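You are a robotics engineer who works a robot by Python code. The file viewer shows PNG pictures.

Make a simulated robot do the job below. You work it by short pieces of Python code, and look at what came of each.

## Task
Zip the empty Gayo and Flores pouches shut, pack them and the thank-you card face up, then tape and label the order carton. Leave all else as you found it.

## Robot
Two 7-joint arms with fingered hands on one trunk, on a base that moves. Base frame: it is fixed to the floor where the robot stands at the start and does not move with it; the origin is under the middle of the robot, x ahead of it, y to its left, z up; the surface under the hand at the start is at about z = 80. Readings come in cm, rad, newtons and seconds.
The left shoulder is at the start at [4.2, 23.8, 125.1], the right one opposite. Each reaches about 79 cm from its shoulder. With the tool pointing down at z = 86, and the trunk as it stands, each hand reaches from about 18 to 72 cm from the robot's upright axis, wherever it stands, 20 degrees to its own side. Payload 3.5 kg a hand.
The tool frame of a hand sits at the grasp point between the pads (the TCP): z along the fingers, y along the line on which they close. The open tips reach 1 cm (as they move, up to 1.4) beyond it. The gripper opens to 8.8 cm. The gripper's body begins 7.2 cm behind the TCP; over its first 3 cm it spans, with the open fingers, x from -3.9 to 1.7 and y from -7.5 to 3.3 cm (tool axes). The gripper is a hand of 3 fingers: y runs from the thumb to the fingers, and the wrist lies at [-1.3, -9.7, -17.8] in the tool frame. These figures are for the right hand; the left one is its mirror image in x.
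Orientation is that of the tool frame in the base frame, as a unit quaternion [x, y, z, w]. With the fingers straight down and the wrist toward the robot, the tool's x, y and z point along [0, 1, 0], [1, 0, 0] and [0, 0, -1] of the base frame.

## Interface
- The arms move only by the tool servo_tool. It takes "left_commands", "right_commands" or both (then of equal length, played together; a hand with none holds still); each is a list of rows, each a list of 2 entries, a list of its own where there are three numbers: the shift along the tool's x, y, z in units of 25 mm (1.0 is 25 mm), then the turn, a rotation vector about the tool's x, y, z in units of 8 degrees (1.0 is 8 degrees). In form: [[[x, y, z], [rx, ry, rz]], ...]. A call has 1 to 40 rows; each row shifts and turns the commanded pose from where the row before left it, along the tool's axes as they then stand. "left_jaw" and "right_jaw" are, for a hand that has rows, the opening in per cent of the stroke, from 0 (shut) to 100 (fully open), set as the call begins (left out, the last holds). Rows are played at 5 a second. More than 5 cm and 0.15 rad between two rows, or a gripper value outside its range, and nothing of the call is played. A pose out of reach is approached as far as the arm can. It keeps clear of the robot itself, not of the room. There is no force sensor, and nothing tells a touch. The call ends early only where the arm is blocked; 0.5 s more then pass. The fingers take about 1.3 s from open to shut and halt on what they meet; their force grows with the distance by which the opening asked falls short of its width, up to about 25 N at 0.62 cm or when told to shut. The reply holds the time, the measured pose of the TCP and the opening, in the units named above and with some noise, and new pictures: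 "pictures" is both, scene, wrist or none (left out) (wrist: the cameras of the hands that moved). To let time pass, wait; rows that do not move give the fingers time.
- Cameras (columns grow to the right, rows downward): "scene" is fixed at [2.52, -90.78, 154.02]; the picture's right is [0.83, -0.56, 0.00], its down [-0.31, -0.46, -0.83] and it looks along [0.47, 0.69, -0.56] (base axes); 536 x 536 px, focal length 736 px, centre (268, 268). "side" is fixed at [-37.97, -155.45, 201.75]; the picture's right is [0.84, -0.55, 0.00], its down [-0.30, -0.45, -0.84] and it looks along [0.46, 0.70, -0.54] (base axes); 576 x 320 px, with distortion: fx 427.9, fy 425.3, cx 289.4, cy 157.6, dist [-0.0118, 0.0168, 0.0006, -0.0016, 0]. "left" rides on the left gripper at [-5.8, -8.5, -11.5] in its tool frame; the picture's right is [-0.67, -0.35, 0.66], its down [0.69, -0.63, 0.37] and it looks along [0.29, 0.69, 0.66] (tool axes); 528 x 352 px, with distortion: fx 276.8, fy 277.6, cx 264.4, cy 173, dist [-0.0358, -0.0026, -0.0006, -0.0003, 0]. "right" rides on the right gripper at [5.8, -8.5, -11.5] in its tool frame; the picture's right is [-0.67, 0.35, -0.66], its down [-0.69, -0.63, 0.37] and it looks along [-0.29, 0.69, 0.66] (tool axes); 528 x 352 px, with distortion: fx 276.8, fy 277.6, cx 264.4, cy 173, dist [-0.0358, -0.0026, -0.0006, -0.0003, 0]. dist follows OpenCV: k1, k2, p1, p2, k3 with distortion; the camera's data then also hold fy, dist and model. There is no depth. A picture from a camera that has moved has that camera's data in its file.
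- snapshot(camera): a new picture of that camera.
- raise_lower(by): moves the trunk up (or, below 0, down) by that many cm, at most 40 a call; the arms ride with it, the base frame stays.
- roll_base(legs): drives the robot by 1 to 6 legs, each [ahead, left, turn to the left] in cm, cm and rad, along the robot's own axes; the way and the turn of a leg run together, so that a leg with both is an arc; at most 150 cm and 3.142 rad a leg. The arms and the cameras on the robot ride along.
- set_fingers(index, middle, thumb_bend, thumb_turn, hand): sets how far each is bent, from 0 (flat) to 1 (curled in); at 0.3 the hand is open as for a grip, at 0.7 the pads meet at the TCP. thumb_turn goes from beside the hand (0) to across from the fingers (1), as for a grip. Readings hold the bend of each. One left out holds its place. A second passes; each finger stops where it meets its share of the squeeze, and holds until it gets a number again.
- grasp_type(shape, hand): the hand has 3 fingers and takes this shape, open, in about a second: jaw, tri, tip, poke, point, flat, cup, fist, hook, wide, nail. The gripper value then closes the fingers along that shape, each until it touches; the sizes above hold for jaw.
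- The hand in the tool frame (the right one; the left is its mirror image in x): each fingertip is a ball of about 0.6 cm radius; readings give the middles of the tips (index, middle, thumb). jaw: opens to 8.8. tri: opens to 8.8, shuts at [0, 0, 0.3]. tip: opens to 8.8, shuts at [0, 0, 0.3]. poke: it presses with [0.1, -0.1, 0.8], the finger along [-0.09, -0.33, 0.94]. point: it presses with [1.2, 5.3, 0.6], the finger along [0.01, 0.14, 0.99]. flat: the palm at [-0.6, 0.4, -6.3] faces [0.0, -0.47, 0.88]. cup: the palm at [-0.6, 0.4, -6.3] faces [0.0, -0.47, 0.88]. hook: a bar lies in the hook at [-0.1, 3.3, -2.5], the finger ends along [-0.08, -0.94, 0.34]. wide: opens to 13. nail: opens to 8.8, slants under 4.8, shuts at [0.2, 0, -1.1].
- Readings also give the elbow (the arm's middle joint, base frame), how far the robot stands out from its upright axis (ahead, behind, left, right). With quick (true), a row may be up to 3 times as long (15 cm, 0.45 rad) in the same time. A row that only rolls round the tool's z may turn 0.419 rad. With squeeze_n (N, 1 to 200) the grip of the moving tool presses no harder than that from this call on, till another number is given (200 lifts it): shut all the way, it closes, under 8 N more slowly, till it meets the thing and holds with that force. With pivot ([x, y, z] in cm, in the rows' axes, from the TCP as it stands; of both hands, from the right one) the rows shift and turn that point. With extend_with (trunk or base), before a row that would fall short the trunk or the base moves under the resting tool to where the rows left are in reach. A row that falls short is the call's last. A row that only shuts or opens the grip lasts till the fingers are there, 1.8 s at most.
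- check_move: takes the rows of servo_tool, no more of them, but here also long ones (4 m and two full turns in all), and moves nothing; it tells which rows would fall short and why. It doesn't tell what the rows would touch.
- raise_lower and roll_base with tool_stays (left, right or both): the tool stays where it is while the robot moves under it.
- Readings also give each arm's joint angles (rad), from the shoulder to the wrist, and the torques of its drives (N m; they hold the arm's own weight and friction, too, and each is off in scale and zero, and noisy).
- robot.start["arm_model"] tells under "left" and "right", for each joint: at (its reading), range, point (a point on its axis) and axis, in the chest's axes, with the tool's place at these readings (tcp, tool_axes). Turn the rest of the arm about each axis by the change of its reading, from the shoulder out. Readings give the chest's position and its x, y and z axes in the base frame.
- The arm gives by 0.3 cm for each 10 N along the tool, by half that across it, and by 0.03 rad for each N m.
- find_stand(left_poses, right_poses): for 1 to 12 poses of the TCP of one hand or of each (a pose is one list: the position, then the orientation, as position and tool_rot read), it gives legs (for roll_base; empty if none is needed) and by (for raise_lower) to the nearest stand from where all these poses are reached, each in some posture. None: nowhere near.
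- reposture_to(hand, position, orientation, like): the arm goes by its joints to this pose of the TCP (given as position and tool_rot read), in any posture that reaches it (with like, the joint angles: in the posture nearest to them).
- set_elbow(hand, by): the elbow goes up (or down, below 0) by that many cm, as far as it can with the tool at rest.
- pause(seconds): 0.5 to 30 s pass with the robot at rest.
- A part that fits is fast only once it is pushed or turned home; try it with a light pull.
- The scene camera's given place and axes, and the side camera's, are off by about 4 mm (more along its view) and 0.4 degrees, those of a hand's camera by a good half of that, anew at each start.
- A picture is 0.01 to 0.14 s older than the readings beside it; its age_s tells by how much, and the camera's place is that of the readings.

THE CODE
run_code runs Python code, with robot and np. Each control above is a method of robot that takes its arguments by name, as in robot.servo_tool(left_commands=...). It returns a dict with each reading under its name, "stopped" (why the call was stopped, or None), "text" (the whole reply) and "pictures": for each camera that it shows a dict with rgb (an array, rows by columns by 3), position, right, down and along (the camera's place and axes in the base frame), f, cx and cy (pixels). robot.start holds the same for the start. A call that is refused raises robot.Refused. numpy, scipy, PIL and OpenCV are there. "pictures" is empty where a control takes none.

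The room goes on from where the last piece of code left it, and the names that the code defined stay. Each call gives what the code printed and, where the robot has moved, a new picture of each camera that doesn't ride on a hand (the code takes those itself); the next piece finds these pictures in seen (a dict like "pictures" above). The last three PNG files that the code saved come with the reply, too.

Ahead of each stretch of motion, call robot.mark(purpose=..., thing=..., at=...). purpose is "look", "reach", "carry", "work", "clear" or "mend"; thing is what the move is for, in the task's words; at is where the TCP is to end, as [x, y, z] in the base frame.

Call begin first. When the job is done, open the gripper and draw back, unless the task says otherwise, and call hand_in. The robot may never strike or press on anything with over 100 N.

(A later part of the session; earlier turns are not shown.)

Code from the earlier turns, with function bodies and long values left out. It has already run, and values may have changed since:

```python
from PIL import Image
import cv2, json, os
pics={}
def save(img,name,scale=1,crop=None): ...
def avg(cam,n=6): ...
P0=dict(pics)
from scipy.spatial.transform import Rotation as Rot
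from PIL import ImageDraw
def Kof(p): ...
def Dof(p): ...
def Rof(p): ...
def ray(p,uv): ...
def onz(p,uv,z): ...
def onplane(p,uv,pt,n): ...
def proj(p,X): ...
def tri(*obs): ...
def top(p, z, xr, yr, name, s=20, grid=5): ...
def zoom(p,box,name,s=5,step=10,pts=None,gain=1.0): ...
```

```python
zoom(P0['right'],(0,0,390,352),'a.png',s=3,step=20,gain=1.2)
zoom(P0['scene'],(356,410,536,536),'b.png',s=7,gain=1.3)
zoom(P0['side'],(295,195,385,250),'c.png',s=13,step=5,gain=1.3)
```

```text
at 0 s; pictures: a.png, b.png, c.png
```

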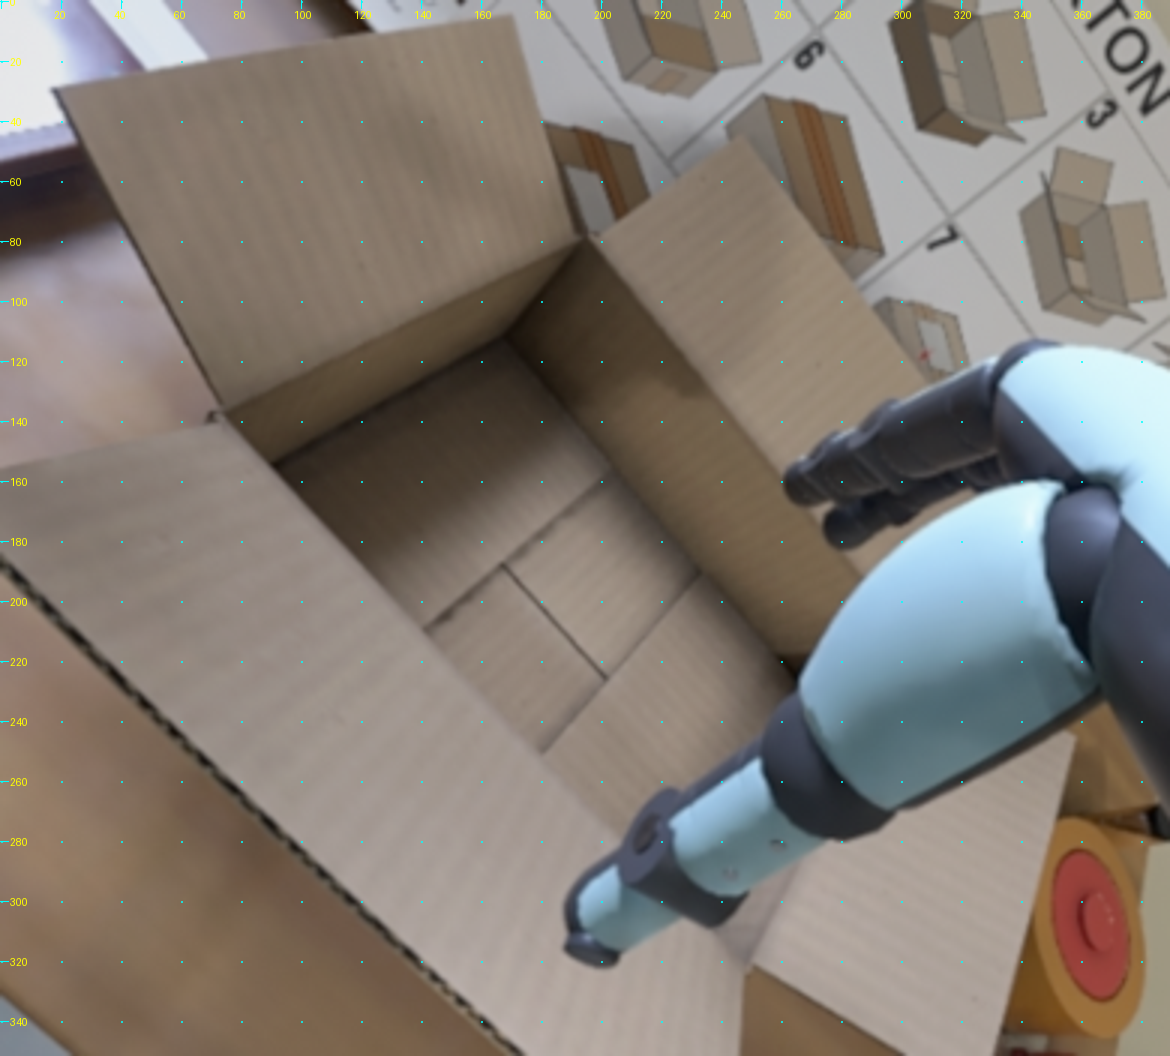

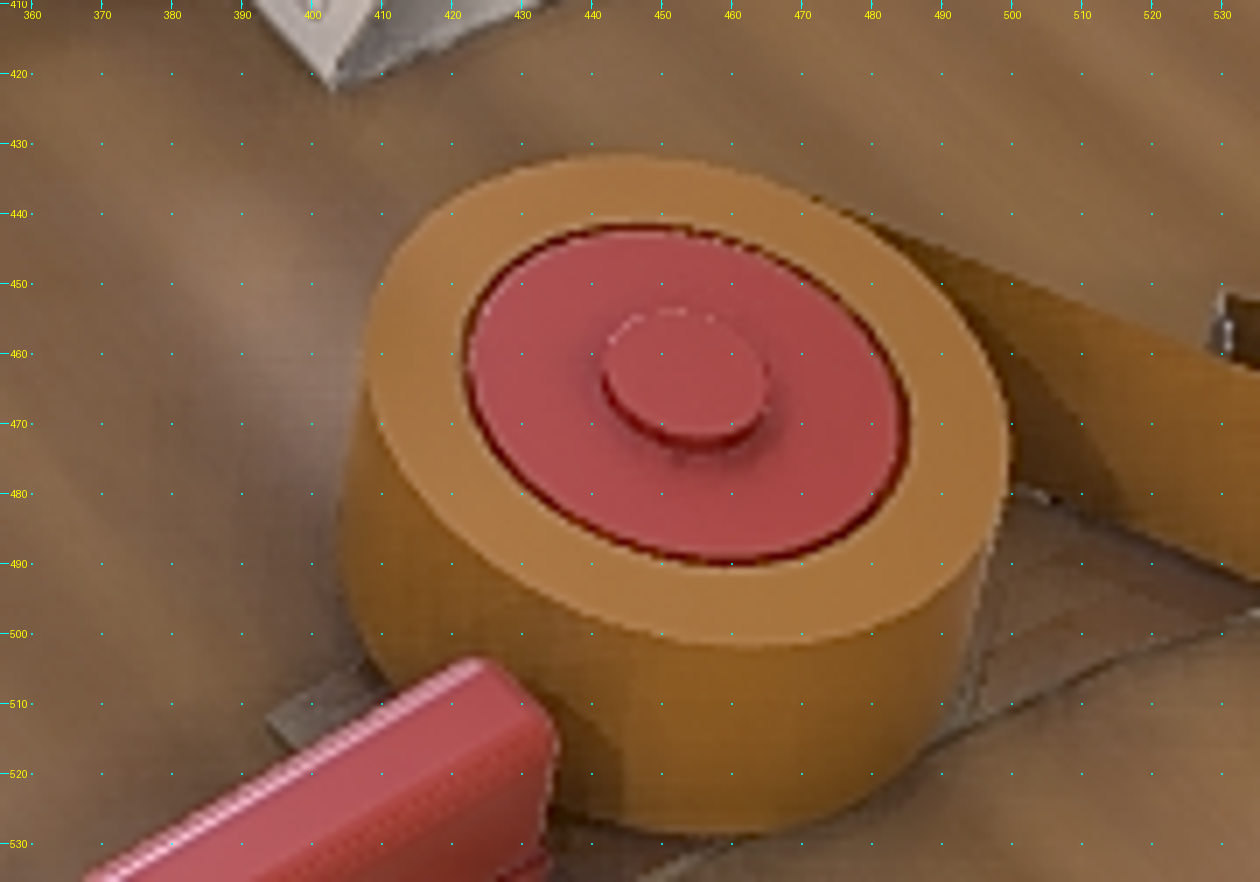

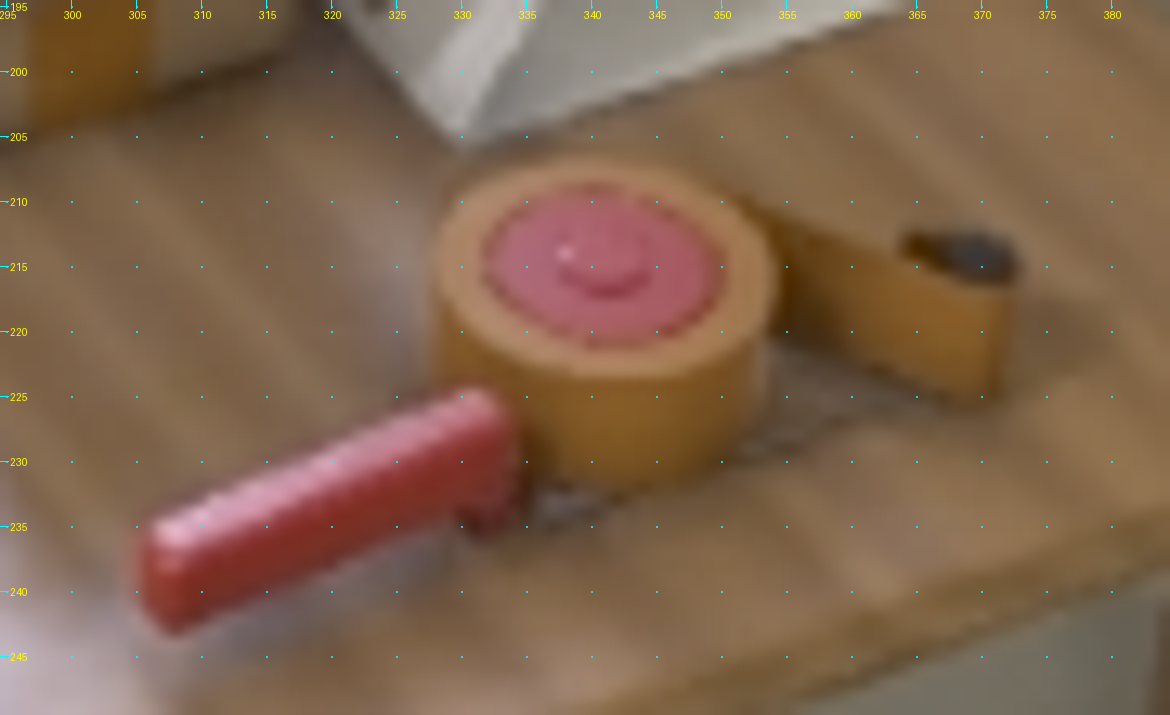

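```python
S,L,Rr,Sd=P0['scene'],P0['left'],P0['right'],P0['side']
def T(n,*o):
    X,e=tri(*o); print(n,X,e); return X
T('carton top far-left',(S,(284,271.5)),(Rr,(194.5,78.5)))
T('carton top near-left',(S,(192,298)),(Rr,(73,137)))
T('carton top near-right',(S,(256,388)),(Rr,(249,321)))
T('carton bot far-left',(S,(284,310)),(Rr,(168,112)))
T('seam1',(S,(262,352)),(Rr,(167,187.5)))
T('seam2',(S,(281.5,377.5)),(Rr,(202,225.5)))
T('leftflap far tip',(S,(263,229.5)),(Rr,(170,4.5)),(L,(467.5,120)))
T('farflap left tip',(S,(323,237.5)),(Rr,(246,45)))
T('rightflap far tip',(S,(390.5,359)),(Rr,(358,245)))
T('card far-left',(S,(274,223.3)),(L,(328.3,181.5)))
T('label near-left',(S,(280.3,197.7)),(L,(306.5,162.7)))
T('flores dark band left',(S,(146,249)),(L,(410,363)))
T('flores berries left',(S,(162,247)),(L,(404,337)))
T('flores berries right',(S,(171,274.5)),(L,(506,317)))
T('flores top-left',(S,(204,237)),(L,(366,270)))
T('roll hub',(S,(453.3,462.7)),(Rr,(366.5,305.5)),(Sd,(341,214.5)))
for n,uv in [('carton nr bottom',(257,434)),('carton fr bottom',(359,396)),('board corner',(403,422.5)),('rack',(143,298))]:
    print(n,onz(S,uv,80))
print(onz(L,(426,178.5),80), onz(L,(311.5,173.5),80),onz(L,(366,131),80))
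```

```text
carton top far-left [ 60.4  -10.97  87.4 ] [0.24 0.24]
carton top near-left [44.62 -8.72 87.07] [0.11 0.11]
carton top near-right [ 41.47 -31.36  87.58] [0.18 0.18]
carton bot far-left [ 60.45 -11.05  79.54] [0.17 0.17]
seam1 [ 51.37 -17.93  79.5 ] [0.14 0.14]
seam2 [ 50.47 -24.5   79.63] [0.17 0.17]
leftflap far tip [60.69 -4.33 91.92] [0.22 0.22 0.08]
farflap left tip [ 67.05 -12.23  92.12] [0.18 0.18]
rightflap far tip [ 56.27 -40.28  91.8 ] [0.22 0.22]
card far-left [73.59 10.77 81.38] [0.17 0.17]
label near-left [74.94 10.63 86.71] [0.19 0.19]
flores dark band left [48.78 15.81 81.57] [0.36 0.36]
flores berries left [51.19 14.59 81.8 ] [0.13 0.13]
flores berries right [48.08  5.23 82.17] [0.13 0.13]
flores top-left [59.53 13.91 81.4 ] [0.01 0.01]
roll hub [ 55.26 -53.08  85.31] [0.42 0.32 0.33]
carton nr bottom [ 40.83 -32.17  80.  ]
carton fr bottom [ 56.94 -34.34  80.  ]
board corner [ 58.56 -41.73  80.  ]
rack [42.05  4.61 80.  ]
[64.46  0.55 80.  ] [78.52 12.49 80.  ] [77.02  1.06 80.  ]
at 0 s; pictures: none, as the robot has not moved
```

```python
def plane_view(p,o,ex,ey,ar,br,name,s=30,grid=2):
    # picture right = ex (a), picture up = ey (b)
    a=np.arange(ar[0],ar[1],1/s); b=np.arange(br[1],br[0],-1/s)
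    A,B=np.meshgrid(a,b); X=np.array(o,float)+A.ravel()[:,None]*np.array(ex,float)+B.ravel()[:,None]*np.array(ey,float)
    uv=proj(p,X).astype(np.float32)
    im=cv2.remap(p['rgb'],uv[:,0].reshape(A.shape),uv[:,1].reshape(A.shape),cv2.INTER_CUBIC)
    I=Image.fromarray(im);d=ImageDraw.Draw(I,'RGBA')
    if grid:
      for x in range(int(np.ceil(ar[0]/grid))*grid,int(ar[1])+1,grid):
        d.line([((x-ar[0])*s,0),((x-ar[0])*s,I.height)],fill=(0,255,255,70));d.text(((x-ar[0])*s+2,2),'%d'%x,fill=(255,255,0,255))
      for y in range(int(np.ceil(br[0]/grid))*grid,int(br[1])+1,grid):
        d.line([(0,(br[1]-y)*s),(I.width,(br[1]-y)*s)],fill=(0,255,255,70));d.text((2,(br[1]-y)*s),'%d'%y,fill=(255,255,0,255))
    if name: I.save(name)
    return I
plane_view(S,[55.94,9.83,106.48],[1,0,0],[0,0,1],(-20,10),(-3,30),'a.png',s=30)
plane_view(S,[41.16,-20.67,99.97],[1,0,0],[0,0,1],(-20,10),(-3,30),'b.png',s=30)
plane_view(L,[52,8,81.6],[0,-1,0],[1,0,0],(-22,9),(-6,11),'c.png',s=40,grid=0)
```

```text
at 0 s; pictures: a.png, b.png, c.png
```

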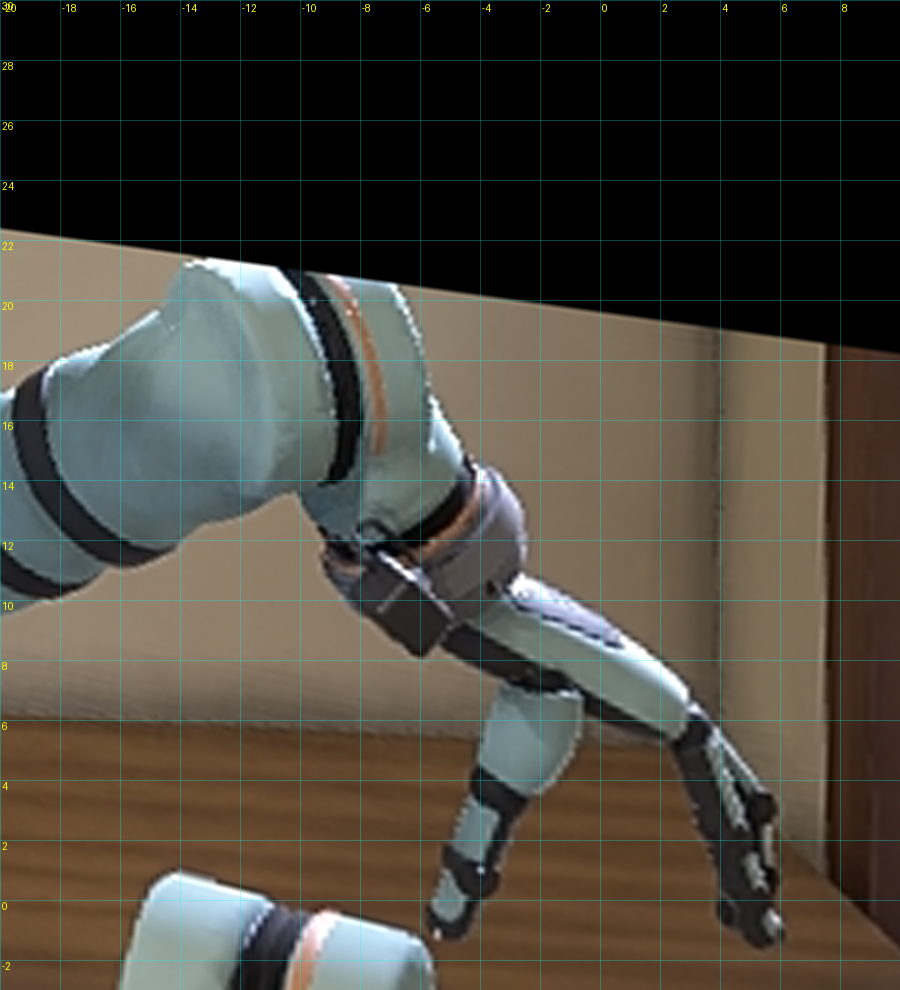

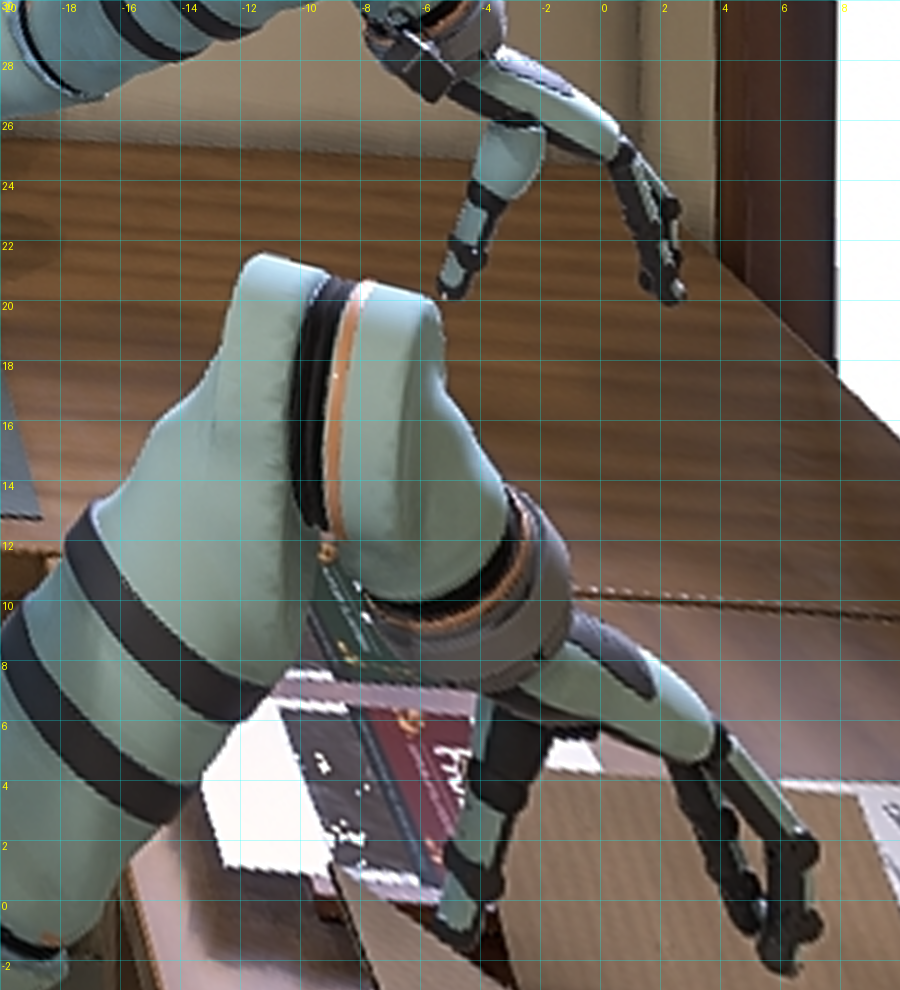

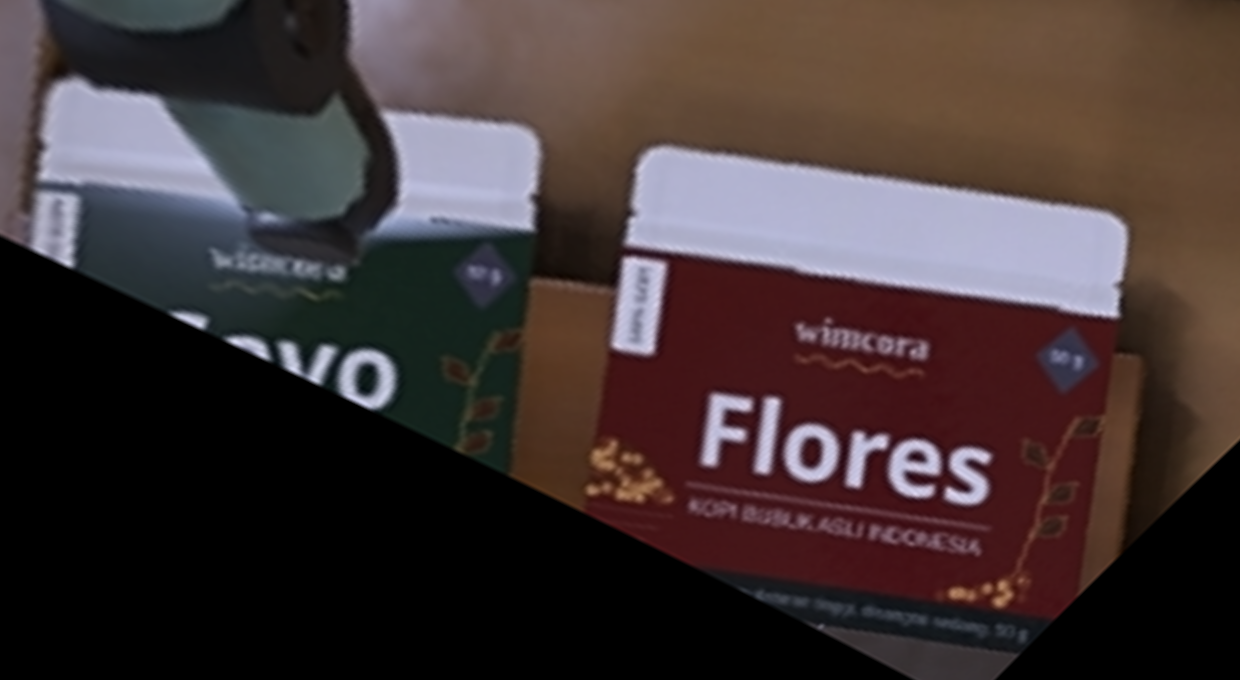

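```python
from scipy.optimize import least_squares
from scipy.spatial.transform import Slerp
AM=robot.start['arm_model']
ST={'r':robot.start}
def rd(): return ST['r']
def pose(h,r=None):
    r=r or rd(); return np.array(r[h+'_position'],float),Rot.from_quat(r[h+'_tool_rot']).as_matrix()
def chest(r=None):
    r=r or rd(); return np.array(r['chest position'],float),np.array(r['chest axes'],float).T
def fk(h,q,ch=None):
    m=AM[h]; R=np.eye(3); t=np.zeros(3); pts=[]
    for i in range(7):
        a=np.array(m['axis'][i]);a=a/np.linalg.norm(a);p=np.array(m['point'][i])
        pts.append(R@p+t)
        Ri=Rot.from_rotvec(a*(q[i]-m['at'][i])).as_matrix()
        t=R@(p-Ri@p)+t; R=R@Ri
    P=R@np.array(m['tcp'])+t; Rt=R@np.array(m['tool_axes']).T
    cp,cR=ch or chest()
    return cp+cR@P,cR@Rt,np.array([cp+cR@x for x in pts])
for h in ['left','right']:
    p,R,pts=fk(h,rd()[h+'_joint angles']); print(p,pose(h)[0],pts[3],rd()[h+'_elbow'])
def ik(h,P,Rm,q0=None,ch=None,w=0.02):
    m=AM[h]; lo,hi=np.array(m['range']).T; q0=np.clip(np.array(q0 if q0 is not None else rd()[h+'_joint angles'],float),lo+.03,hi-.03)
    def f(q):
        p,R,_=fk(h,q,ch); return np.r_[p-P,20*Rot.from_matrix(R.T@Rm).as_rotvec(),w*(q-q0)]
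    s=least_squares(f,q0,bounds=(lo+.02,hi-.02)); return s.x,np.linalg.norm(s.fun[:6])
def Rz(d): return Rot.from_euler('z',d,degrees=True).as_matrix()
def Ry(d): return Rot.from_euler('y',d,degrees=True).as_matrix()
def Rx(d): return Rot.from_euler('x',d,degrees=True).as_matrix()
RD=np.array([[0,1,0],[1,0,0],[0,0,-1.]]).T
def ori(yaw,back=0,roll=0):
    # back>0: fingers point back toward the robot (thumb side), <0: forward
    return Rz(yaw)@Rx(roll)@Ry(back)@RD
CMD={h:pose(h) for h in ['left','right']}
def sync(h=None):
    for k in ([h] if h else ['left','right']): CMD[k]=pose(k)
def interp(p0,R0,wps,v=4.0,w=0.13,n=None):
    # polyline through waypoints -> list of poses (v cm/row, w rad/row)
    out=[];p,R=p0,R0
    for wp in wps:
        p1=np.array(wp[0],float);R1=wp[1] if wp[1] is not None else R
        vv=wp[2] if len(wp)>2 else v
        rv=Rot.from_matrix(R.T@R1).as_rotvec()
        k=max(1,int(np.ceil(max(np.linalg.norm(p1-p)/vv,np.linalg.norm(rv)/w)-1e-9)))
        if n: k=n
        for i in range(1,k+1): out.append((p+(p1-p)*i/k,R@Rot.from_rotvec(rv*i/k).as_matrix()))
        p,R=p1,R1
    return out
def rows_of(p0,R0,ps):
    rows=[];p,R=p0,R0
    for p1,R1 in ps:
        rows.append([(R.T@(p1-p)/2.5).tolist(),(np.degrees(Rot.from_matrix(R.T@R1).as_rotvec())/8).tolist()]);p,R=p1,R1
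    return rows
def chk(h,wps,**k):
    ps=interp(*CMD[h],wps,**k); 
    if len(ps)>40: ps=interp(*CMD[h],wps,v=12,w=.4)
    r=robot.check_move(**{h+'_commands':rows_of(*CMD[h],ps)}); print(r['text'])
def show(h):
    r=rd();p,R=pose(h);cp,cR=CMD[h]
    print(h,'t',r['time_s'],'pos',p,'err',p-cp,'rot err deg',np.degrees(Rot.from_matrix(R@cR.T).as_rotvec()),'w',r[h+'_width'],'bend',r[h+'_bend'],'tips',r[h+'_fingertips'],'\n  q',r[h+'_joint angles'],'tq',r[h+'_joint torques'],'elbow',r[h+'_elbow'],'stopped',r['stopped'])
print(ori(-7.5,60))
for P in [(56,3,81.5),(57.5,13,81.5),(58,18,81.5),(59,28,81.5)]:
    for b in (50,60,70):
        q,e=ik('left',np.array(P),ori(-7.5,b)); print(P,b,q,round(e,2),fk('left',q)[2][3])
chk('left',[((62,8,92),ori(-7.5,60)),((60,3,82),None),((58,28,82),None)])
```

```text
[ 55.66   9.95 106.59] [ 55.94   9.83 106.48] [ 29.61  29.81 109.84] [29.47, 30.02, 110.01]
[ 40.98 -20.84 100.07] [ 41.16 -20.67  99.97] [ 12.77 -19.97  96.  ] [12.91, -19.91, 95.97]
[[ 0.13  0.5  -0.86]
 [ 0.99 -0.07  0.11]
 [ 0.   -0.87 -0.5 ]]
(56, 3, 81.5) 50 [ 1.31 -0.   -1.51  0.2   2.08 -1.4   0.71] 5.89 [ 30.89  14.46 114.02]
(56, 3, 81.5) 60 [ 1.31  0.01 -1.51  0.2   2.16 -1.51  0.74] 8.3 [ 31.03  14.73 114.13]
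(56, 3, 81.5) 70 [ 1.31  0.02 -1.5   0.2   2.24 -1.61  0.79] 10.73 [ 31.14  15.01 114.16]
(57.5, 13, 81.5) 50 [ 1.27  0.14 -1.5   0.2   2.1  -1.43  0.56] 5.21 [ 31.97  18.9  113.88]
(57.5, 13, 81.5) 60 [ 1.28  0.15 -1.5   0.2   2.16 -1.54  0.61] 7.68 [ 32.03  18.96 114.  ]
(57.5, 13, 81.5) 70 [ 1.28  0.15 -1.49  0.2   2.22 -1.65  0.65] 10.15 [ 32.07  19.03 114.06]
(58, 18, 81.5) 50 [ 1.25  0.22 -1.5   0.2   2.11 -1.43  0.49] 5.12 [ 32.25  21.18 113.85]
(58, 18, 81.5) 60 [ 1.26  0.22 -1.49  0.2   2.15 -1.54  0.53] 7.58 [ 32.3   21.12 113.98]
(58, 18, 81.5) 70 [ 1.26  0.22 -1.48  0.2   2.2  -1.66  0.58] 10.06 [ 32.32  21.09 114.03]
(59, 28, 81.5) 50 [ 1.21  0.36 -1.47  0.2   2.09 -1.4   0.32] 5.74 [ 32.32  25.73 113.94]
(59, 28, 81.5) 60 [ 1.22  0.36 -1.45  0.2   2.1  -1.52  0.38] 8.16 [ 32.39  25.45 114.07]
(59, 28, 81.5) 70 [ 1.23  0.35 -1.47  0.2   2.14 -1.63  0.43] 10.6 [ 32.42  25.19 114.12]
left hand would fall short: row 6, 7, 8, 9, 10, 11, 12 (row 6: the arm is stretched; short by 1.4 cm and 0.087 rad; the last pose is in reach with the trunk moved by -25.0 cm; with extend_with the robot looks for a place from which the rows are in reach)
left fingertips at the last pose, as now bent (base frame): [[60.1, 27.3, 77.8], [60.3, 28.7, 77.7], [55.4, 28.5, 86.4]]
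at 0 s; pictures: scene, side
```

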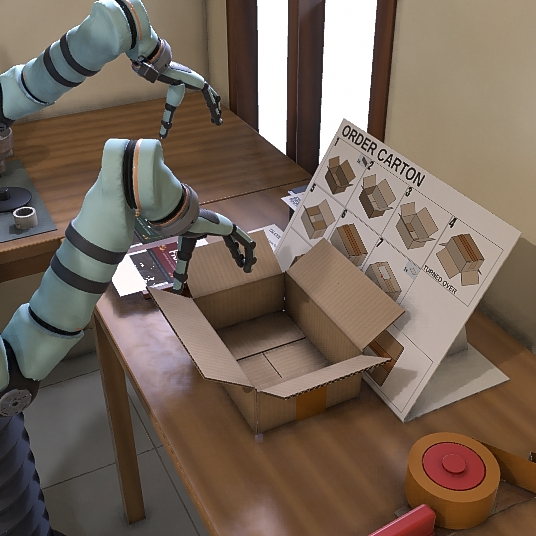

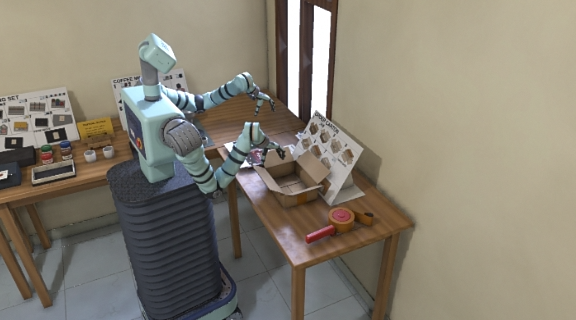

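```python
def upd(r):
    ST['r']=r; return r
LOG=[]
def go(h,wps,jaw=None,v=4.0,w=0.13,hold=0,n=None,quiet=False,ps=None,**kw):
    ps=ps if ps is not None else interp(*CMD[h],wps,v=v,w=w,n=n)
    ps=ps+[ps[-1]]*hold
    first=True
    while ps:
        part,ps=ps[:40],ps[40:]
        a={h+'_commands':rows_of(*CMD[h],part)}
        if jaw is not None and first: a[h+'_jaw']=jaw
        a.update(kw); first=False
        r=upd(robot.servo_tool(**a)); CMD[h]=part[-1]
        LOG.append((h,r['time_s'],r[h+'_bend'],r[h+'_fingertips']))
        if r['stopped']:
            print('STOPPED',r['stopped']); show(h); print(r['text']); sync(h); return r
    if not quiet: show(h)
    return r
robot.mark(purpose='reach',thing='Flores pouch zip',at=[53,13,86])
go('left',[((53,13,86),ori(-7.5))])
L1=avg('left')
save(L1['rgb'],'a.png',2.5)
plane_view(L1,[52,8,81.6],[0,-1,0],[1,0,0],(-10,9),(-3,10),'b.png',s=65,grid=0)
print(rd()['text'])
```

```text
left t 2.3 pos [52.93 13.15 86.2 ] err [-0.07  0.15  0.2 ] rot err deg [-0.1  -0.24 -0.04] w 8.75 bend [0.3, 0.3, 0.3, 0.97] tips [[-0.59, 4.87, 0.24], [0.9, 4.92, 0.28], [-0.03, -4.99, 0.02]] 
  q [0.604, 0.485, -0.674, 1.588, 0.717, -1.401, 1.101] tq [11.18, 3.66, 3.75, 4.12, -0.22, 0.16, 0.06] elbow [21.23, 34.79, 102.26] stopped None
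time_s: 2.3
left_position: [52.93, 13.15, 86.2]
left_tool_rot: [0.752, 0.659, 0.001, 0.002]
left_width: 8.75
left_shape: jaw
left_bend: [0.3, 0.3, 0.3, 0.97]
left_fingertips: [[-0.59, 4.87, 0.24], [0.9, 4.92, 0.28], [-0.03, -4.99, 0.02]]
left_joint angles: [0.604, 0.485, -0.674, 1.588, 0.717, -1.401, 1.101]
left_joint torques: [11.18, 3.66, 3.75, 4.12, -0.22, 0.16, 0.06]
left_elbow: [21.23, 34.79, 102.26]
right_position: [41.15, -20.64, 99.97]
right_tool_rot: [0.707, 0.707, -0.001, -0.001]
right_width: 8.74
right_shape: jaw
right_bend: [0.3, 0.3, 0.3, 0.97]
right_fingertips: [[0.46, 4.93, 0.22], [-0.86, 5.0, 0.34], [-0.01, -4.93, 0.11]]
right_joint angles: [0.309, -0.124, 0.082, 2.309, 0.794, -2.428, 0.84]
right_joint torques: [6.23, -0.97, -1.37, 4.47, 0.1, 0.18, 0.05]
right_elbow: [12.91, -19.91, 95.97]
left joints allow a turn about the tool's z of: [1.92, -1.92]
trunk travel left (down, up): [-32.0, 13.5]
robot x, y, heading: [-0.25, 0.08, 0.0]
stands out: [59.4, 23.0, 42.1, 30.4]
chest position: [-1.25, 0.01, 124.39]
chest axes: [[0.9987, 0.0, -0.0518], [0.0, 1.0, -0.0003], [0.0518, 0.0003, 0.9987]]
at 2 s; pictures: scene, side, a.png, b.png
```

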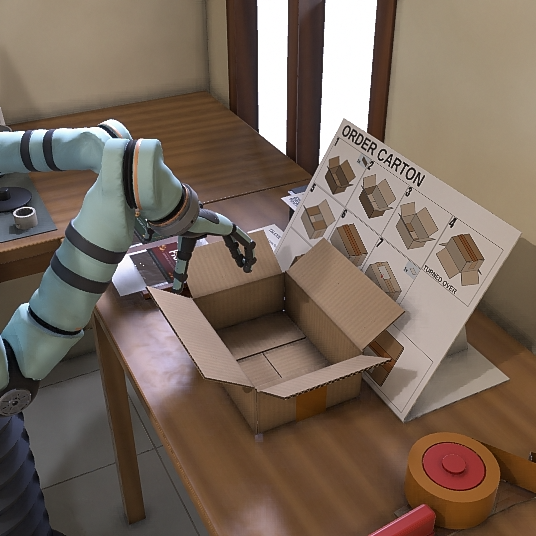

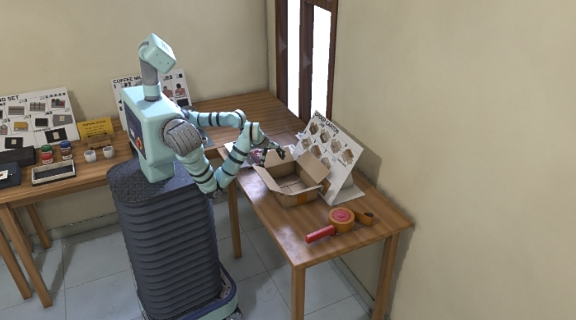

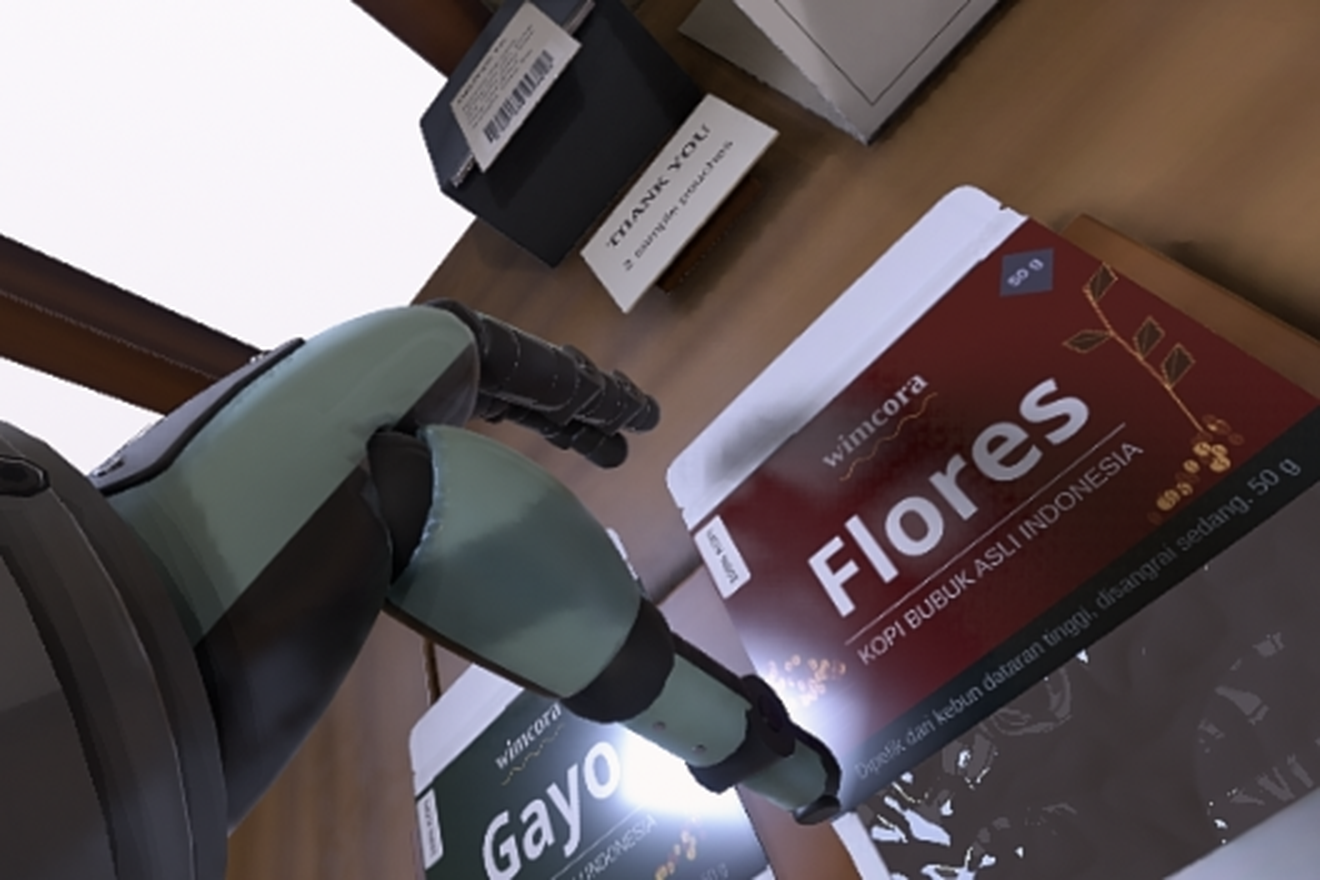

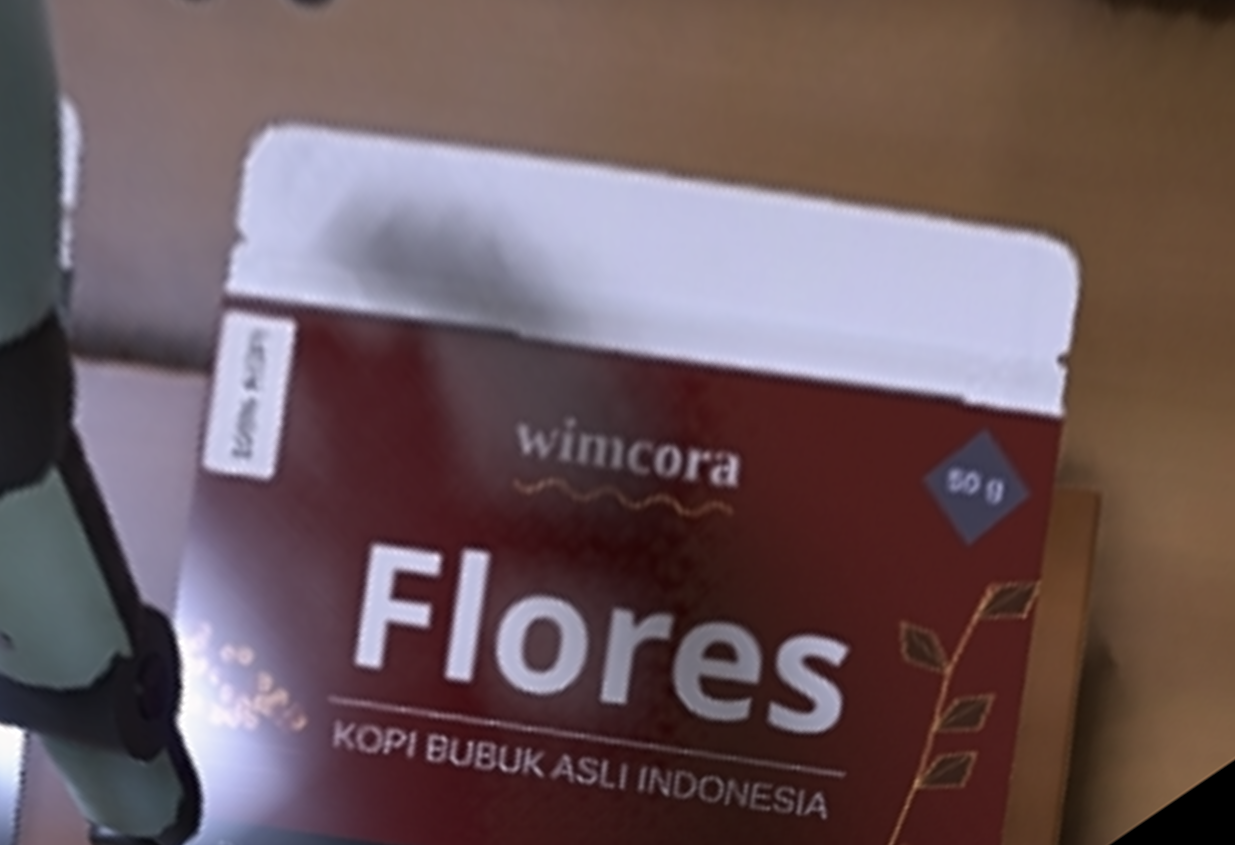

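```python
L1=avg('left',16)
def stretch(I,lo,hi):
    a=np.array(I.convert('L')).astype(float); return Image.fromarray((np.clip((a-lo)/(hi-lo),0,1)*255).astype(np.uint8))
u=Rz(-8)@np.array([1,0,0.]); vv=Rz(-8)@np.array([0,1,0.])
I=plane_view(L1,[56,8,81.6],-vv,u,(-7,7),(-2,3.5),None,s=90,grid=0)
I0=plane_view(L,[56,8,81.6],-vv,u,(-7,7),(-2,3.5),None,s=90,grid=0)
J=Image.new('L',(I.width,I.height*2)); J.paste(stretch(I,150,215),(0,0)); J.paste(stretch(I0,150,200),(0,I.height)); J.save('a.png')
zoom(L1,(255,60,450,240),'b.png',s=7)
zoom(L1,(160,0,360,135),'c.png',s=7,gain=1.6)
```

```text
at 2 s; pictures: a.png, b.png, c.png
```

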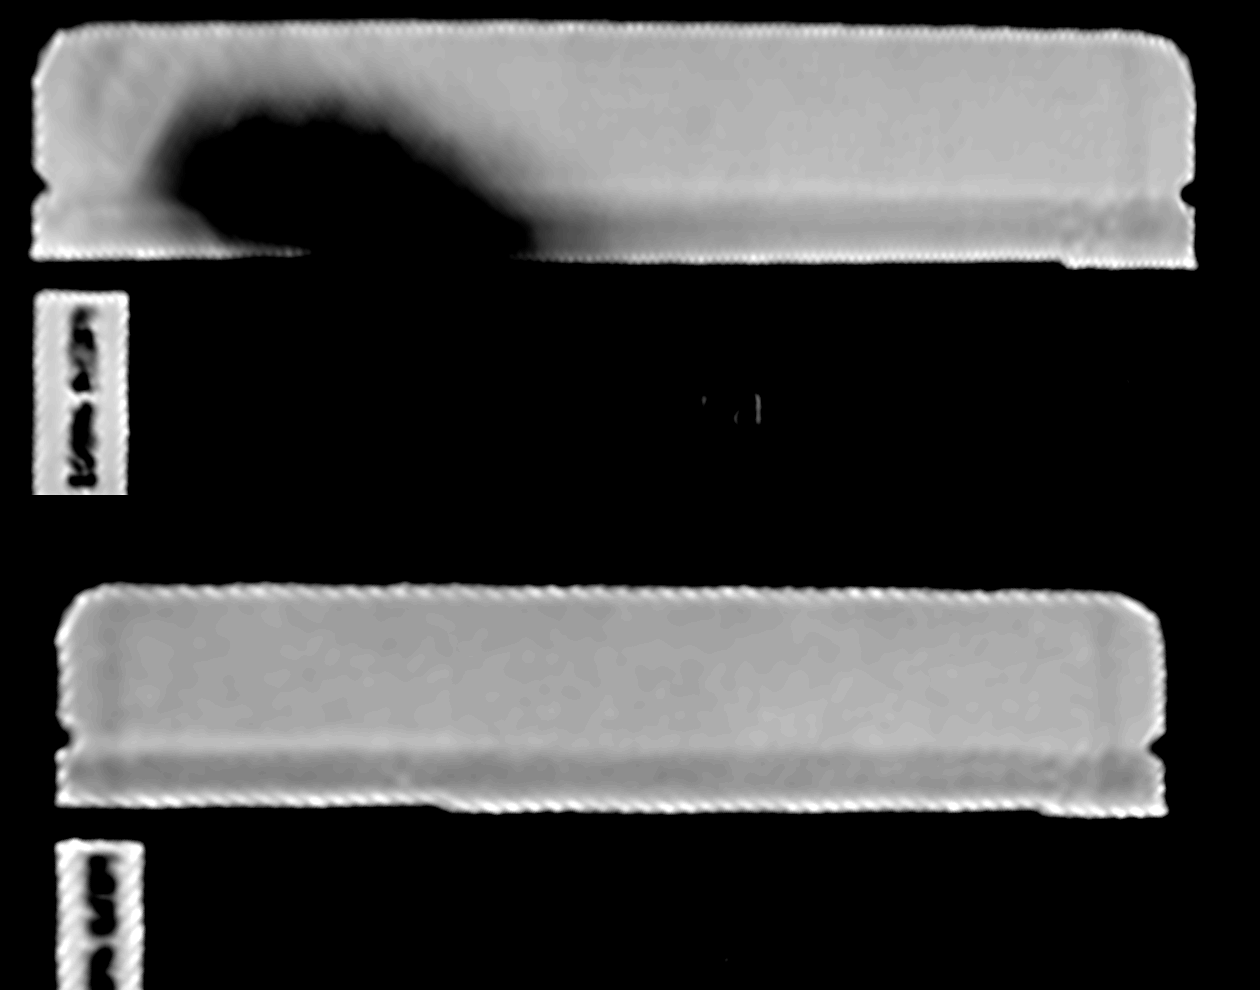

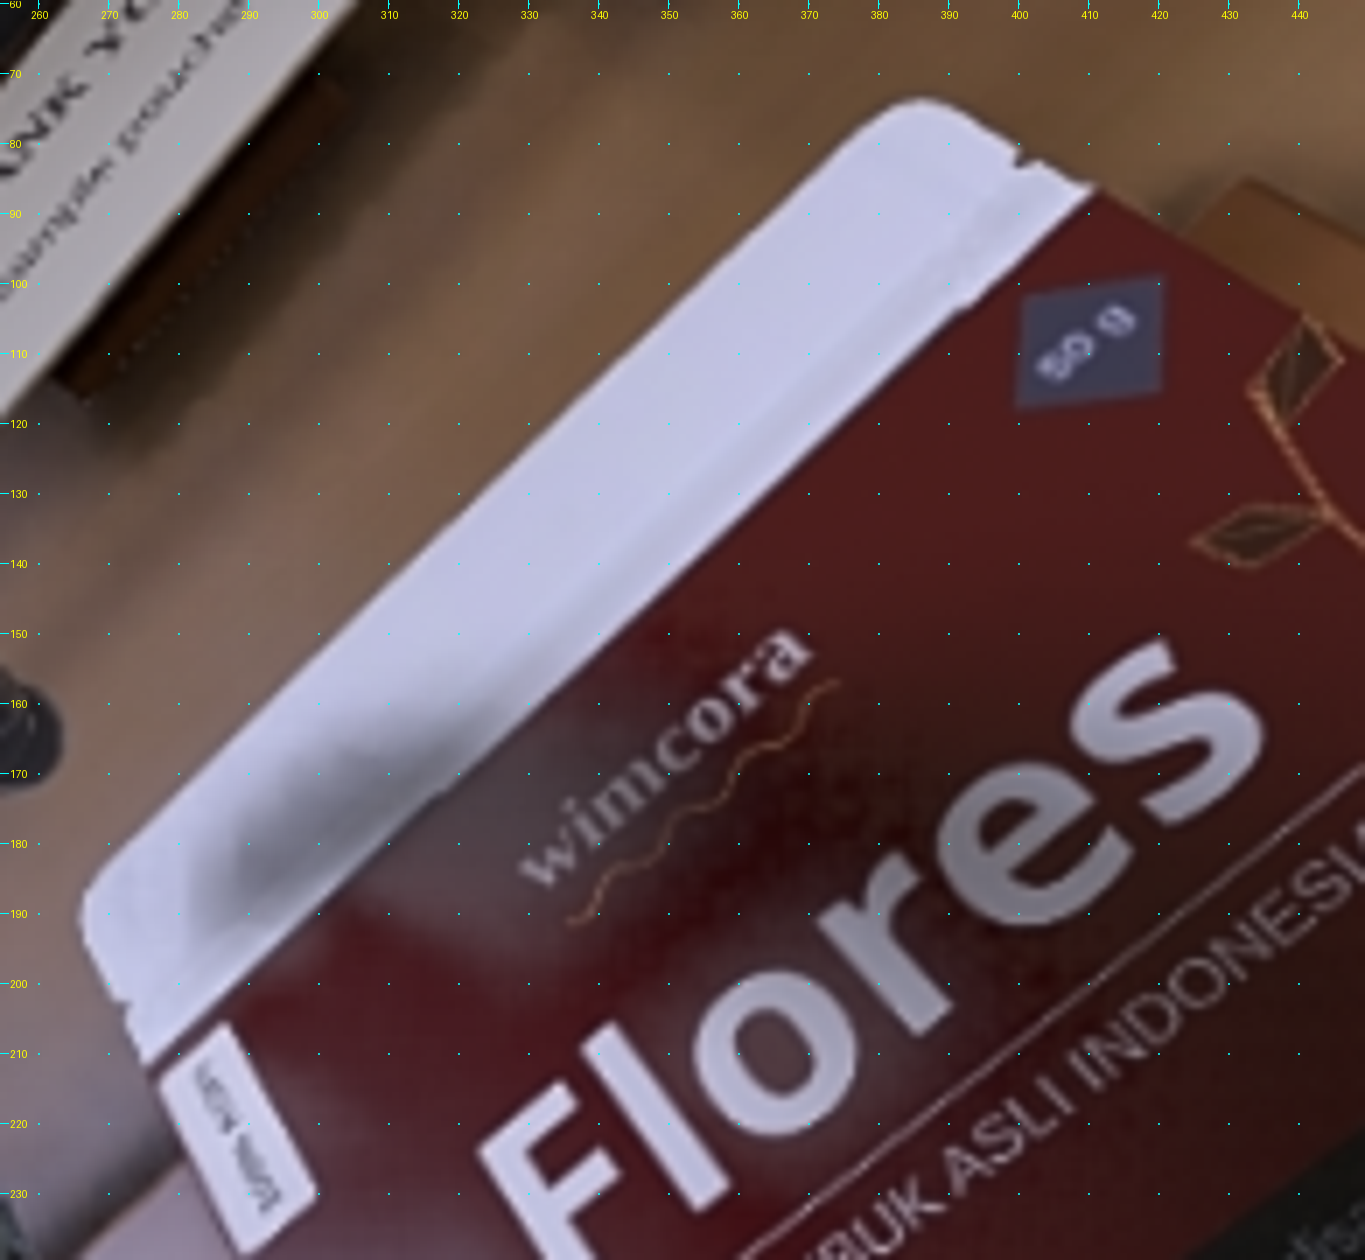

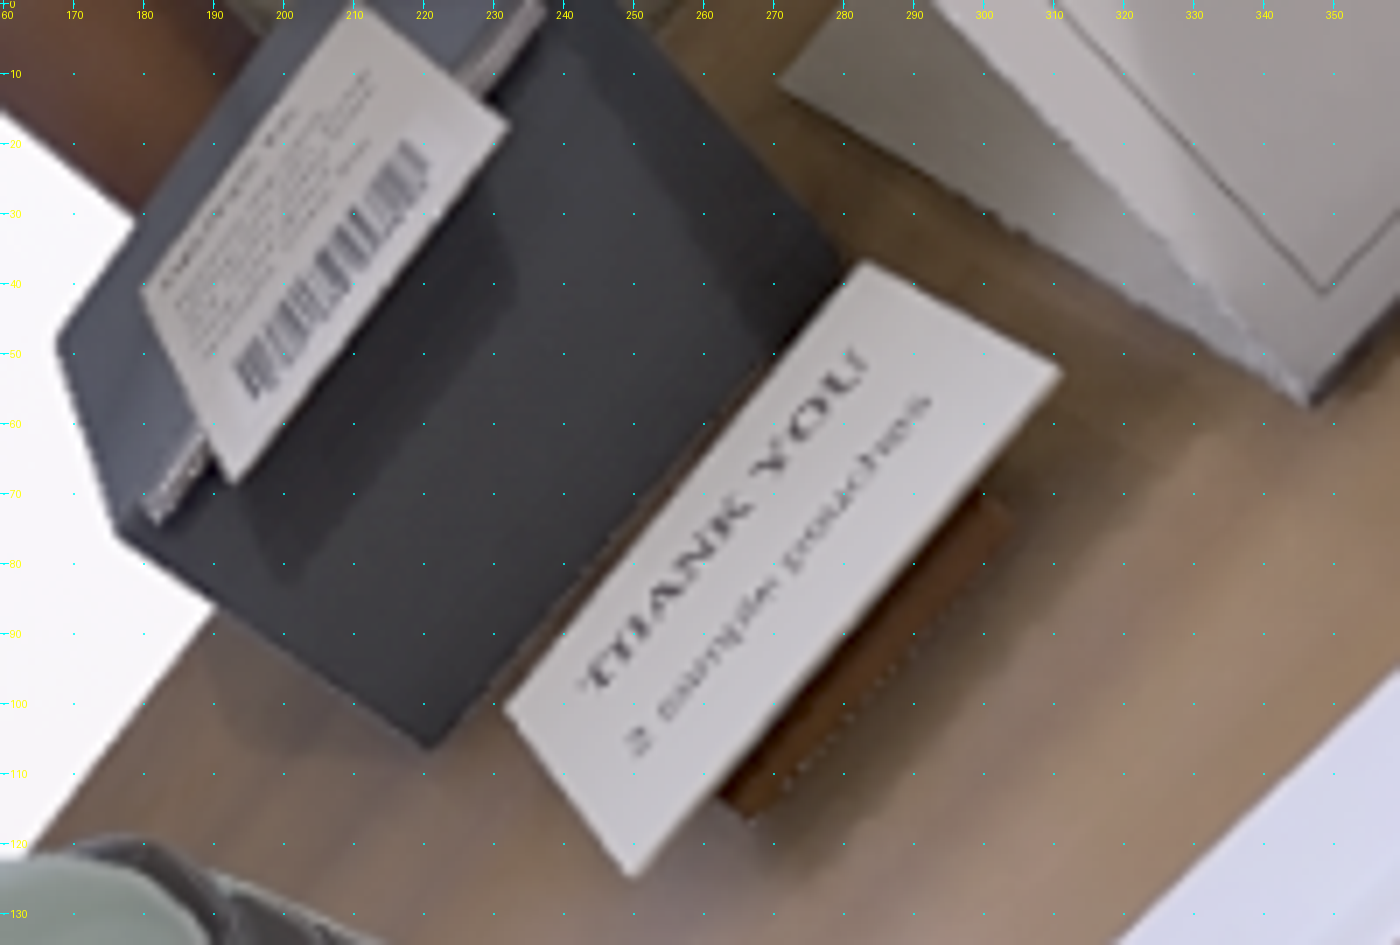

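```python
T('fl white R',(L,(475.3,239.3)),(L1,(411.5,86.3)))
T('fl white L',(L,(375,290.5)),(L1,(275.2,211.8)))
T('fl notch R',(L,(468,234)),(L1,(399.7,83)))
T('fl notch L',(L,(372.7,284)),(L1,(273.3,202.7)))
T('fl tag c1',(L,(394,308.3)),(L1,(300,230)))
T('fl diamond',(L,(478.7,262)),(L1,(420.7,115.3)))
T('fl step1',(L,(461.5,246.7)),(L1,(392,103.6)))
T('fl step2',(L,(406,274.3)),(L1,(317,173.3)))
T('fl F bottom',(L,(419,326.5)),(L1,(335.5,246.5)))
T('rack corner',(L,(487.5,243.5)),(L1,(432.7,85)))
T('card FL',(L,(328.3,181.5)),(L1,(231.3,100.7)))
T('card NL',(L,(347,211)),(L1,(249.7,125.3)))
T('card NR',(L,(400.7,170.7)),(L1,(311.3,52.5)))
T('card FR',(L,(375,142.5)),(L1,(283,36.5)))
T('label NL',(L,(306.5,162.7)),(L1,(192.7,69)))
T('label NR',(L,(343.3,133.2)),(L1,(232.5,17.5)))
T('label FL',(L,(284.5,121.7)),(L1,(179.6,41)))
T('printer NL bottom',(L,(311.5,173.5)),(L1,(220.7,106.5)))
T('printer NL top',(L,(287.5,158)),(L1,(176,76)))
T('printer FL top',(L,(269.3,118.5)),(L1,(167.5,49)))
T('peel L',(L,(292.5,158)),(L1,(181.5,74.5)))
T('guide corner',(L,(426,178.7)),(L1,(346.7,57.7)))
print(onz(L1,(266.5,117),79.4),onz(L1,(304,73),79.4))
```

```text
fl white R [54.85  2.07 82.58] [0.01 0.01]
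fl white L [56.6  14.11 82.66] [0.03 0.03]
fl notch R [55.63  2.19 82.7 ] [0.01 0.01]
fl notch L [57.34 13.85 82.66] [0.02 0.02]
fl tag c1 [53.98 13.46 82.59] [0.03 0.03]
fl diamond [53.02  3.43 82.56] [0.02 0.02]
fl step1 [55.02  3.57 82.7 ] [0.01 0.01]
fl step2 [56.09 10.   82.54] [0.01 0.01]
fl F bottom [51.27 12.3  82.73] [0.03 0.03]
rack corner [53.89  1.51 82.42] [0.06 0.06]
card FL [73.29 10.67 82.08] [0.04 0.04]
card NL [67.4  11.16 81.88] [0.02 0.02]
card NR [66.69  2.1  81.88] [0.01 0.01]
card FR [72.78  1.61 81.97] [0.02 0.02]
label NL [74.64 10.52 87.33] [0.01 0.01]
label NR [73.79  3.86 87.3 ] [0.02 0.02]
label FL [84.73  9.22 87.5 ] [0.02 0.02]
printer NL bottom [78.4  12.51 80.15] [0.05 0.05]
printer NL top [78.25 12.56 87.27] [0.04 0.04]
printer FL top [89.04 11.2  87.18] [0.07 0.07]
peel L [77.72 11.97 87.  ] [0.05 0.05]
guide corner [64.48  0.57 79.94] [0.01 0.01]
[69.49  9.56 79.4 ] [69.03  3.41 79.4 ]
at 2 s; pictures: none, as the robot has not moved
```

```python
zoom(P0['side'],(90,100,320,320),'a.png',s=5,gain=1.6)
zoom(P0['scene'],(0,230,240,536),'b.png',s=4,step=20,gain=1.6)
def q4(R): return Rot.from_matrix(R).as_quat().tolist()
ps=[list(P)+q4(ori(-7.5,b)) for P,b in [((55.3,2.5,82.5),65),((57,13.5,82.5),65),((59,28,82.5),65),((62,8,85),65)]]
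print(robot.find_stand(left_poses=[[p[:3],p[3:]] for p in ps] if False else ps)['text'])
```

```text
legs: [[15.0, 0.0, 0.0], [0.0, 0.0, -0.262]]
by: -20.0
at 2 s; pictures: scene, side, a.png, b.png
```

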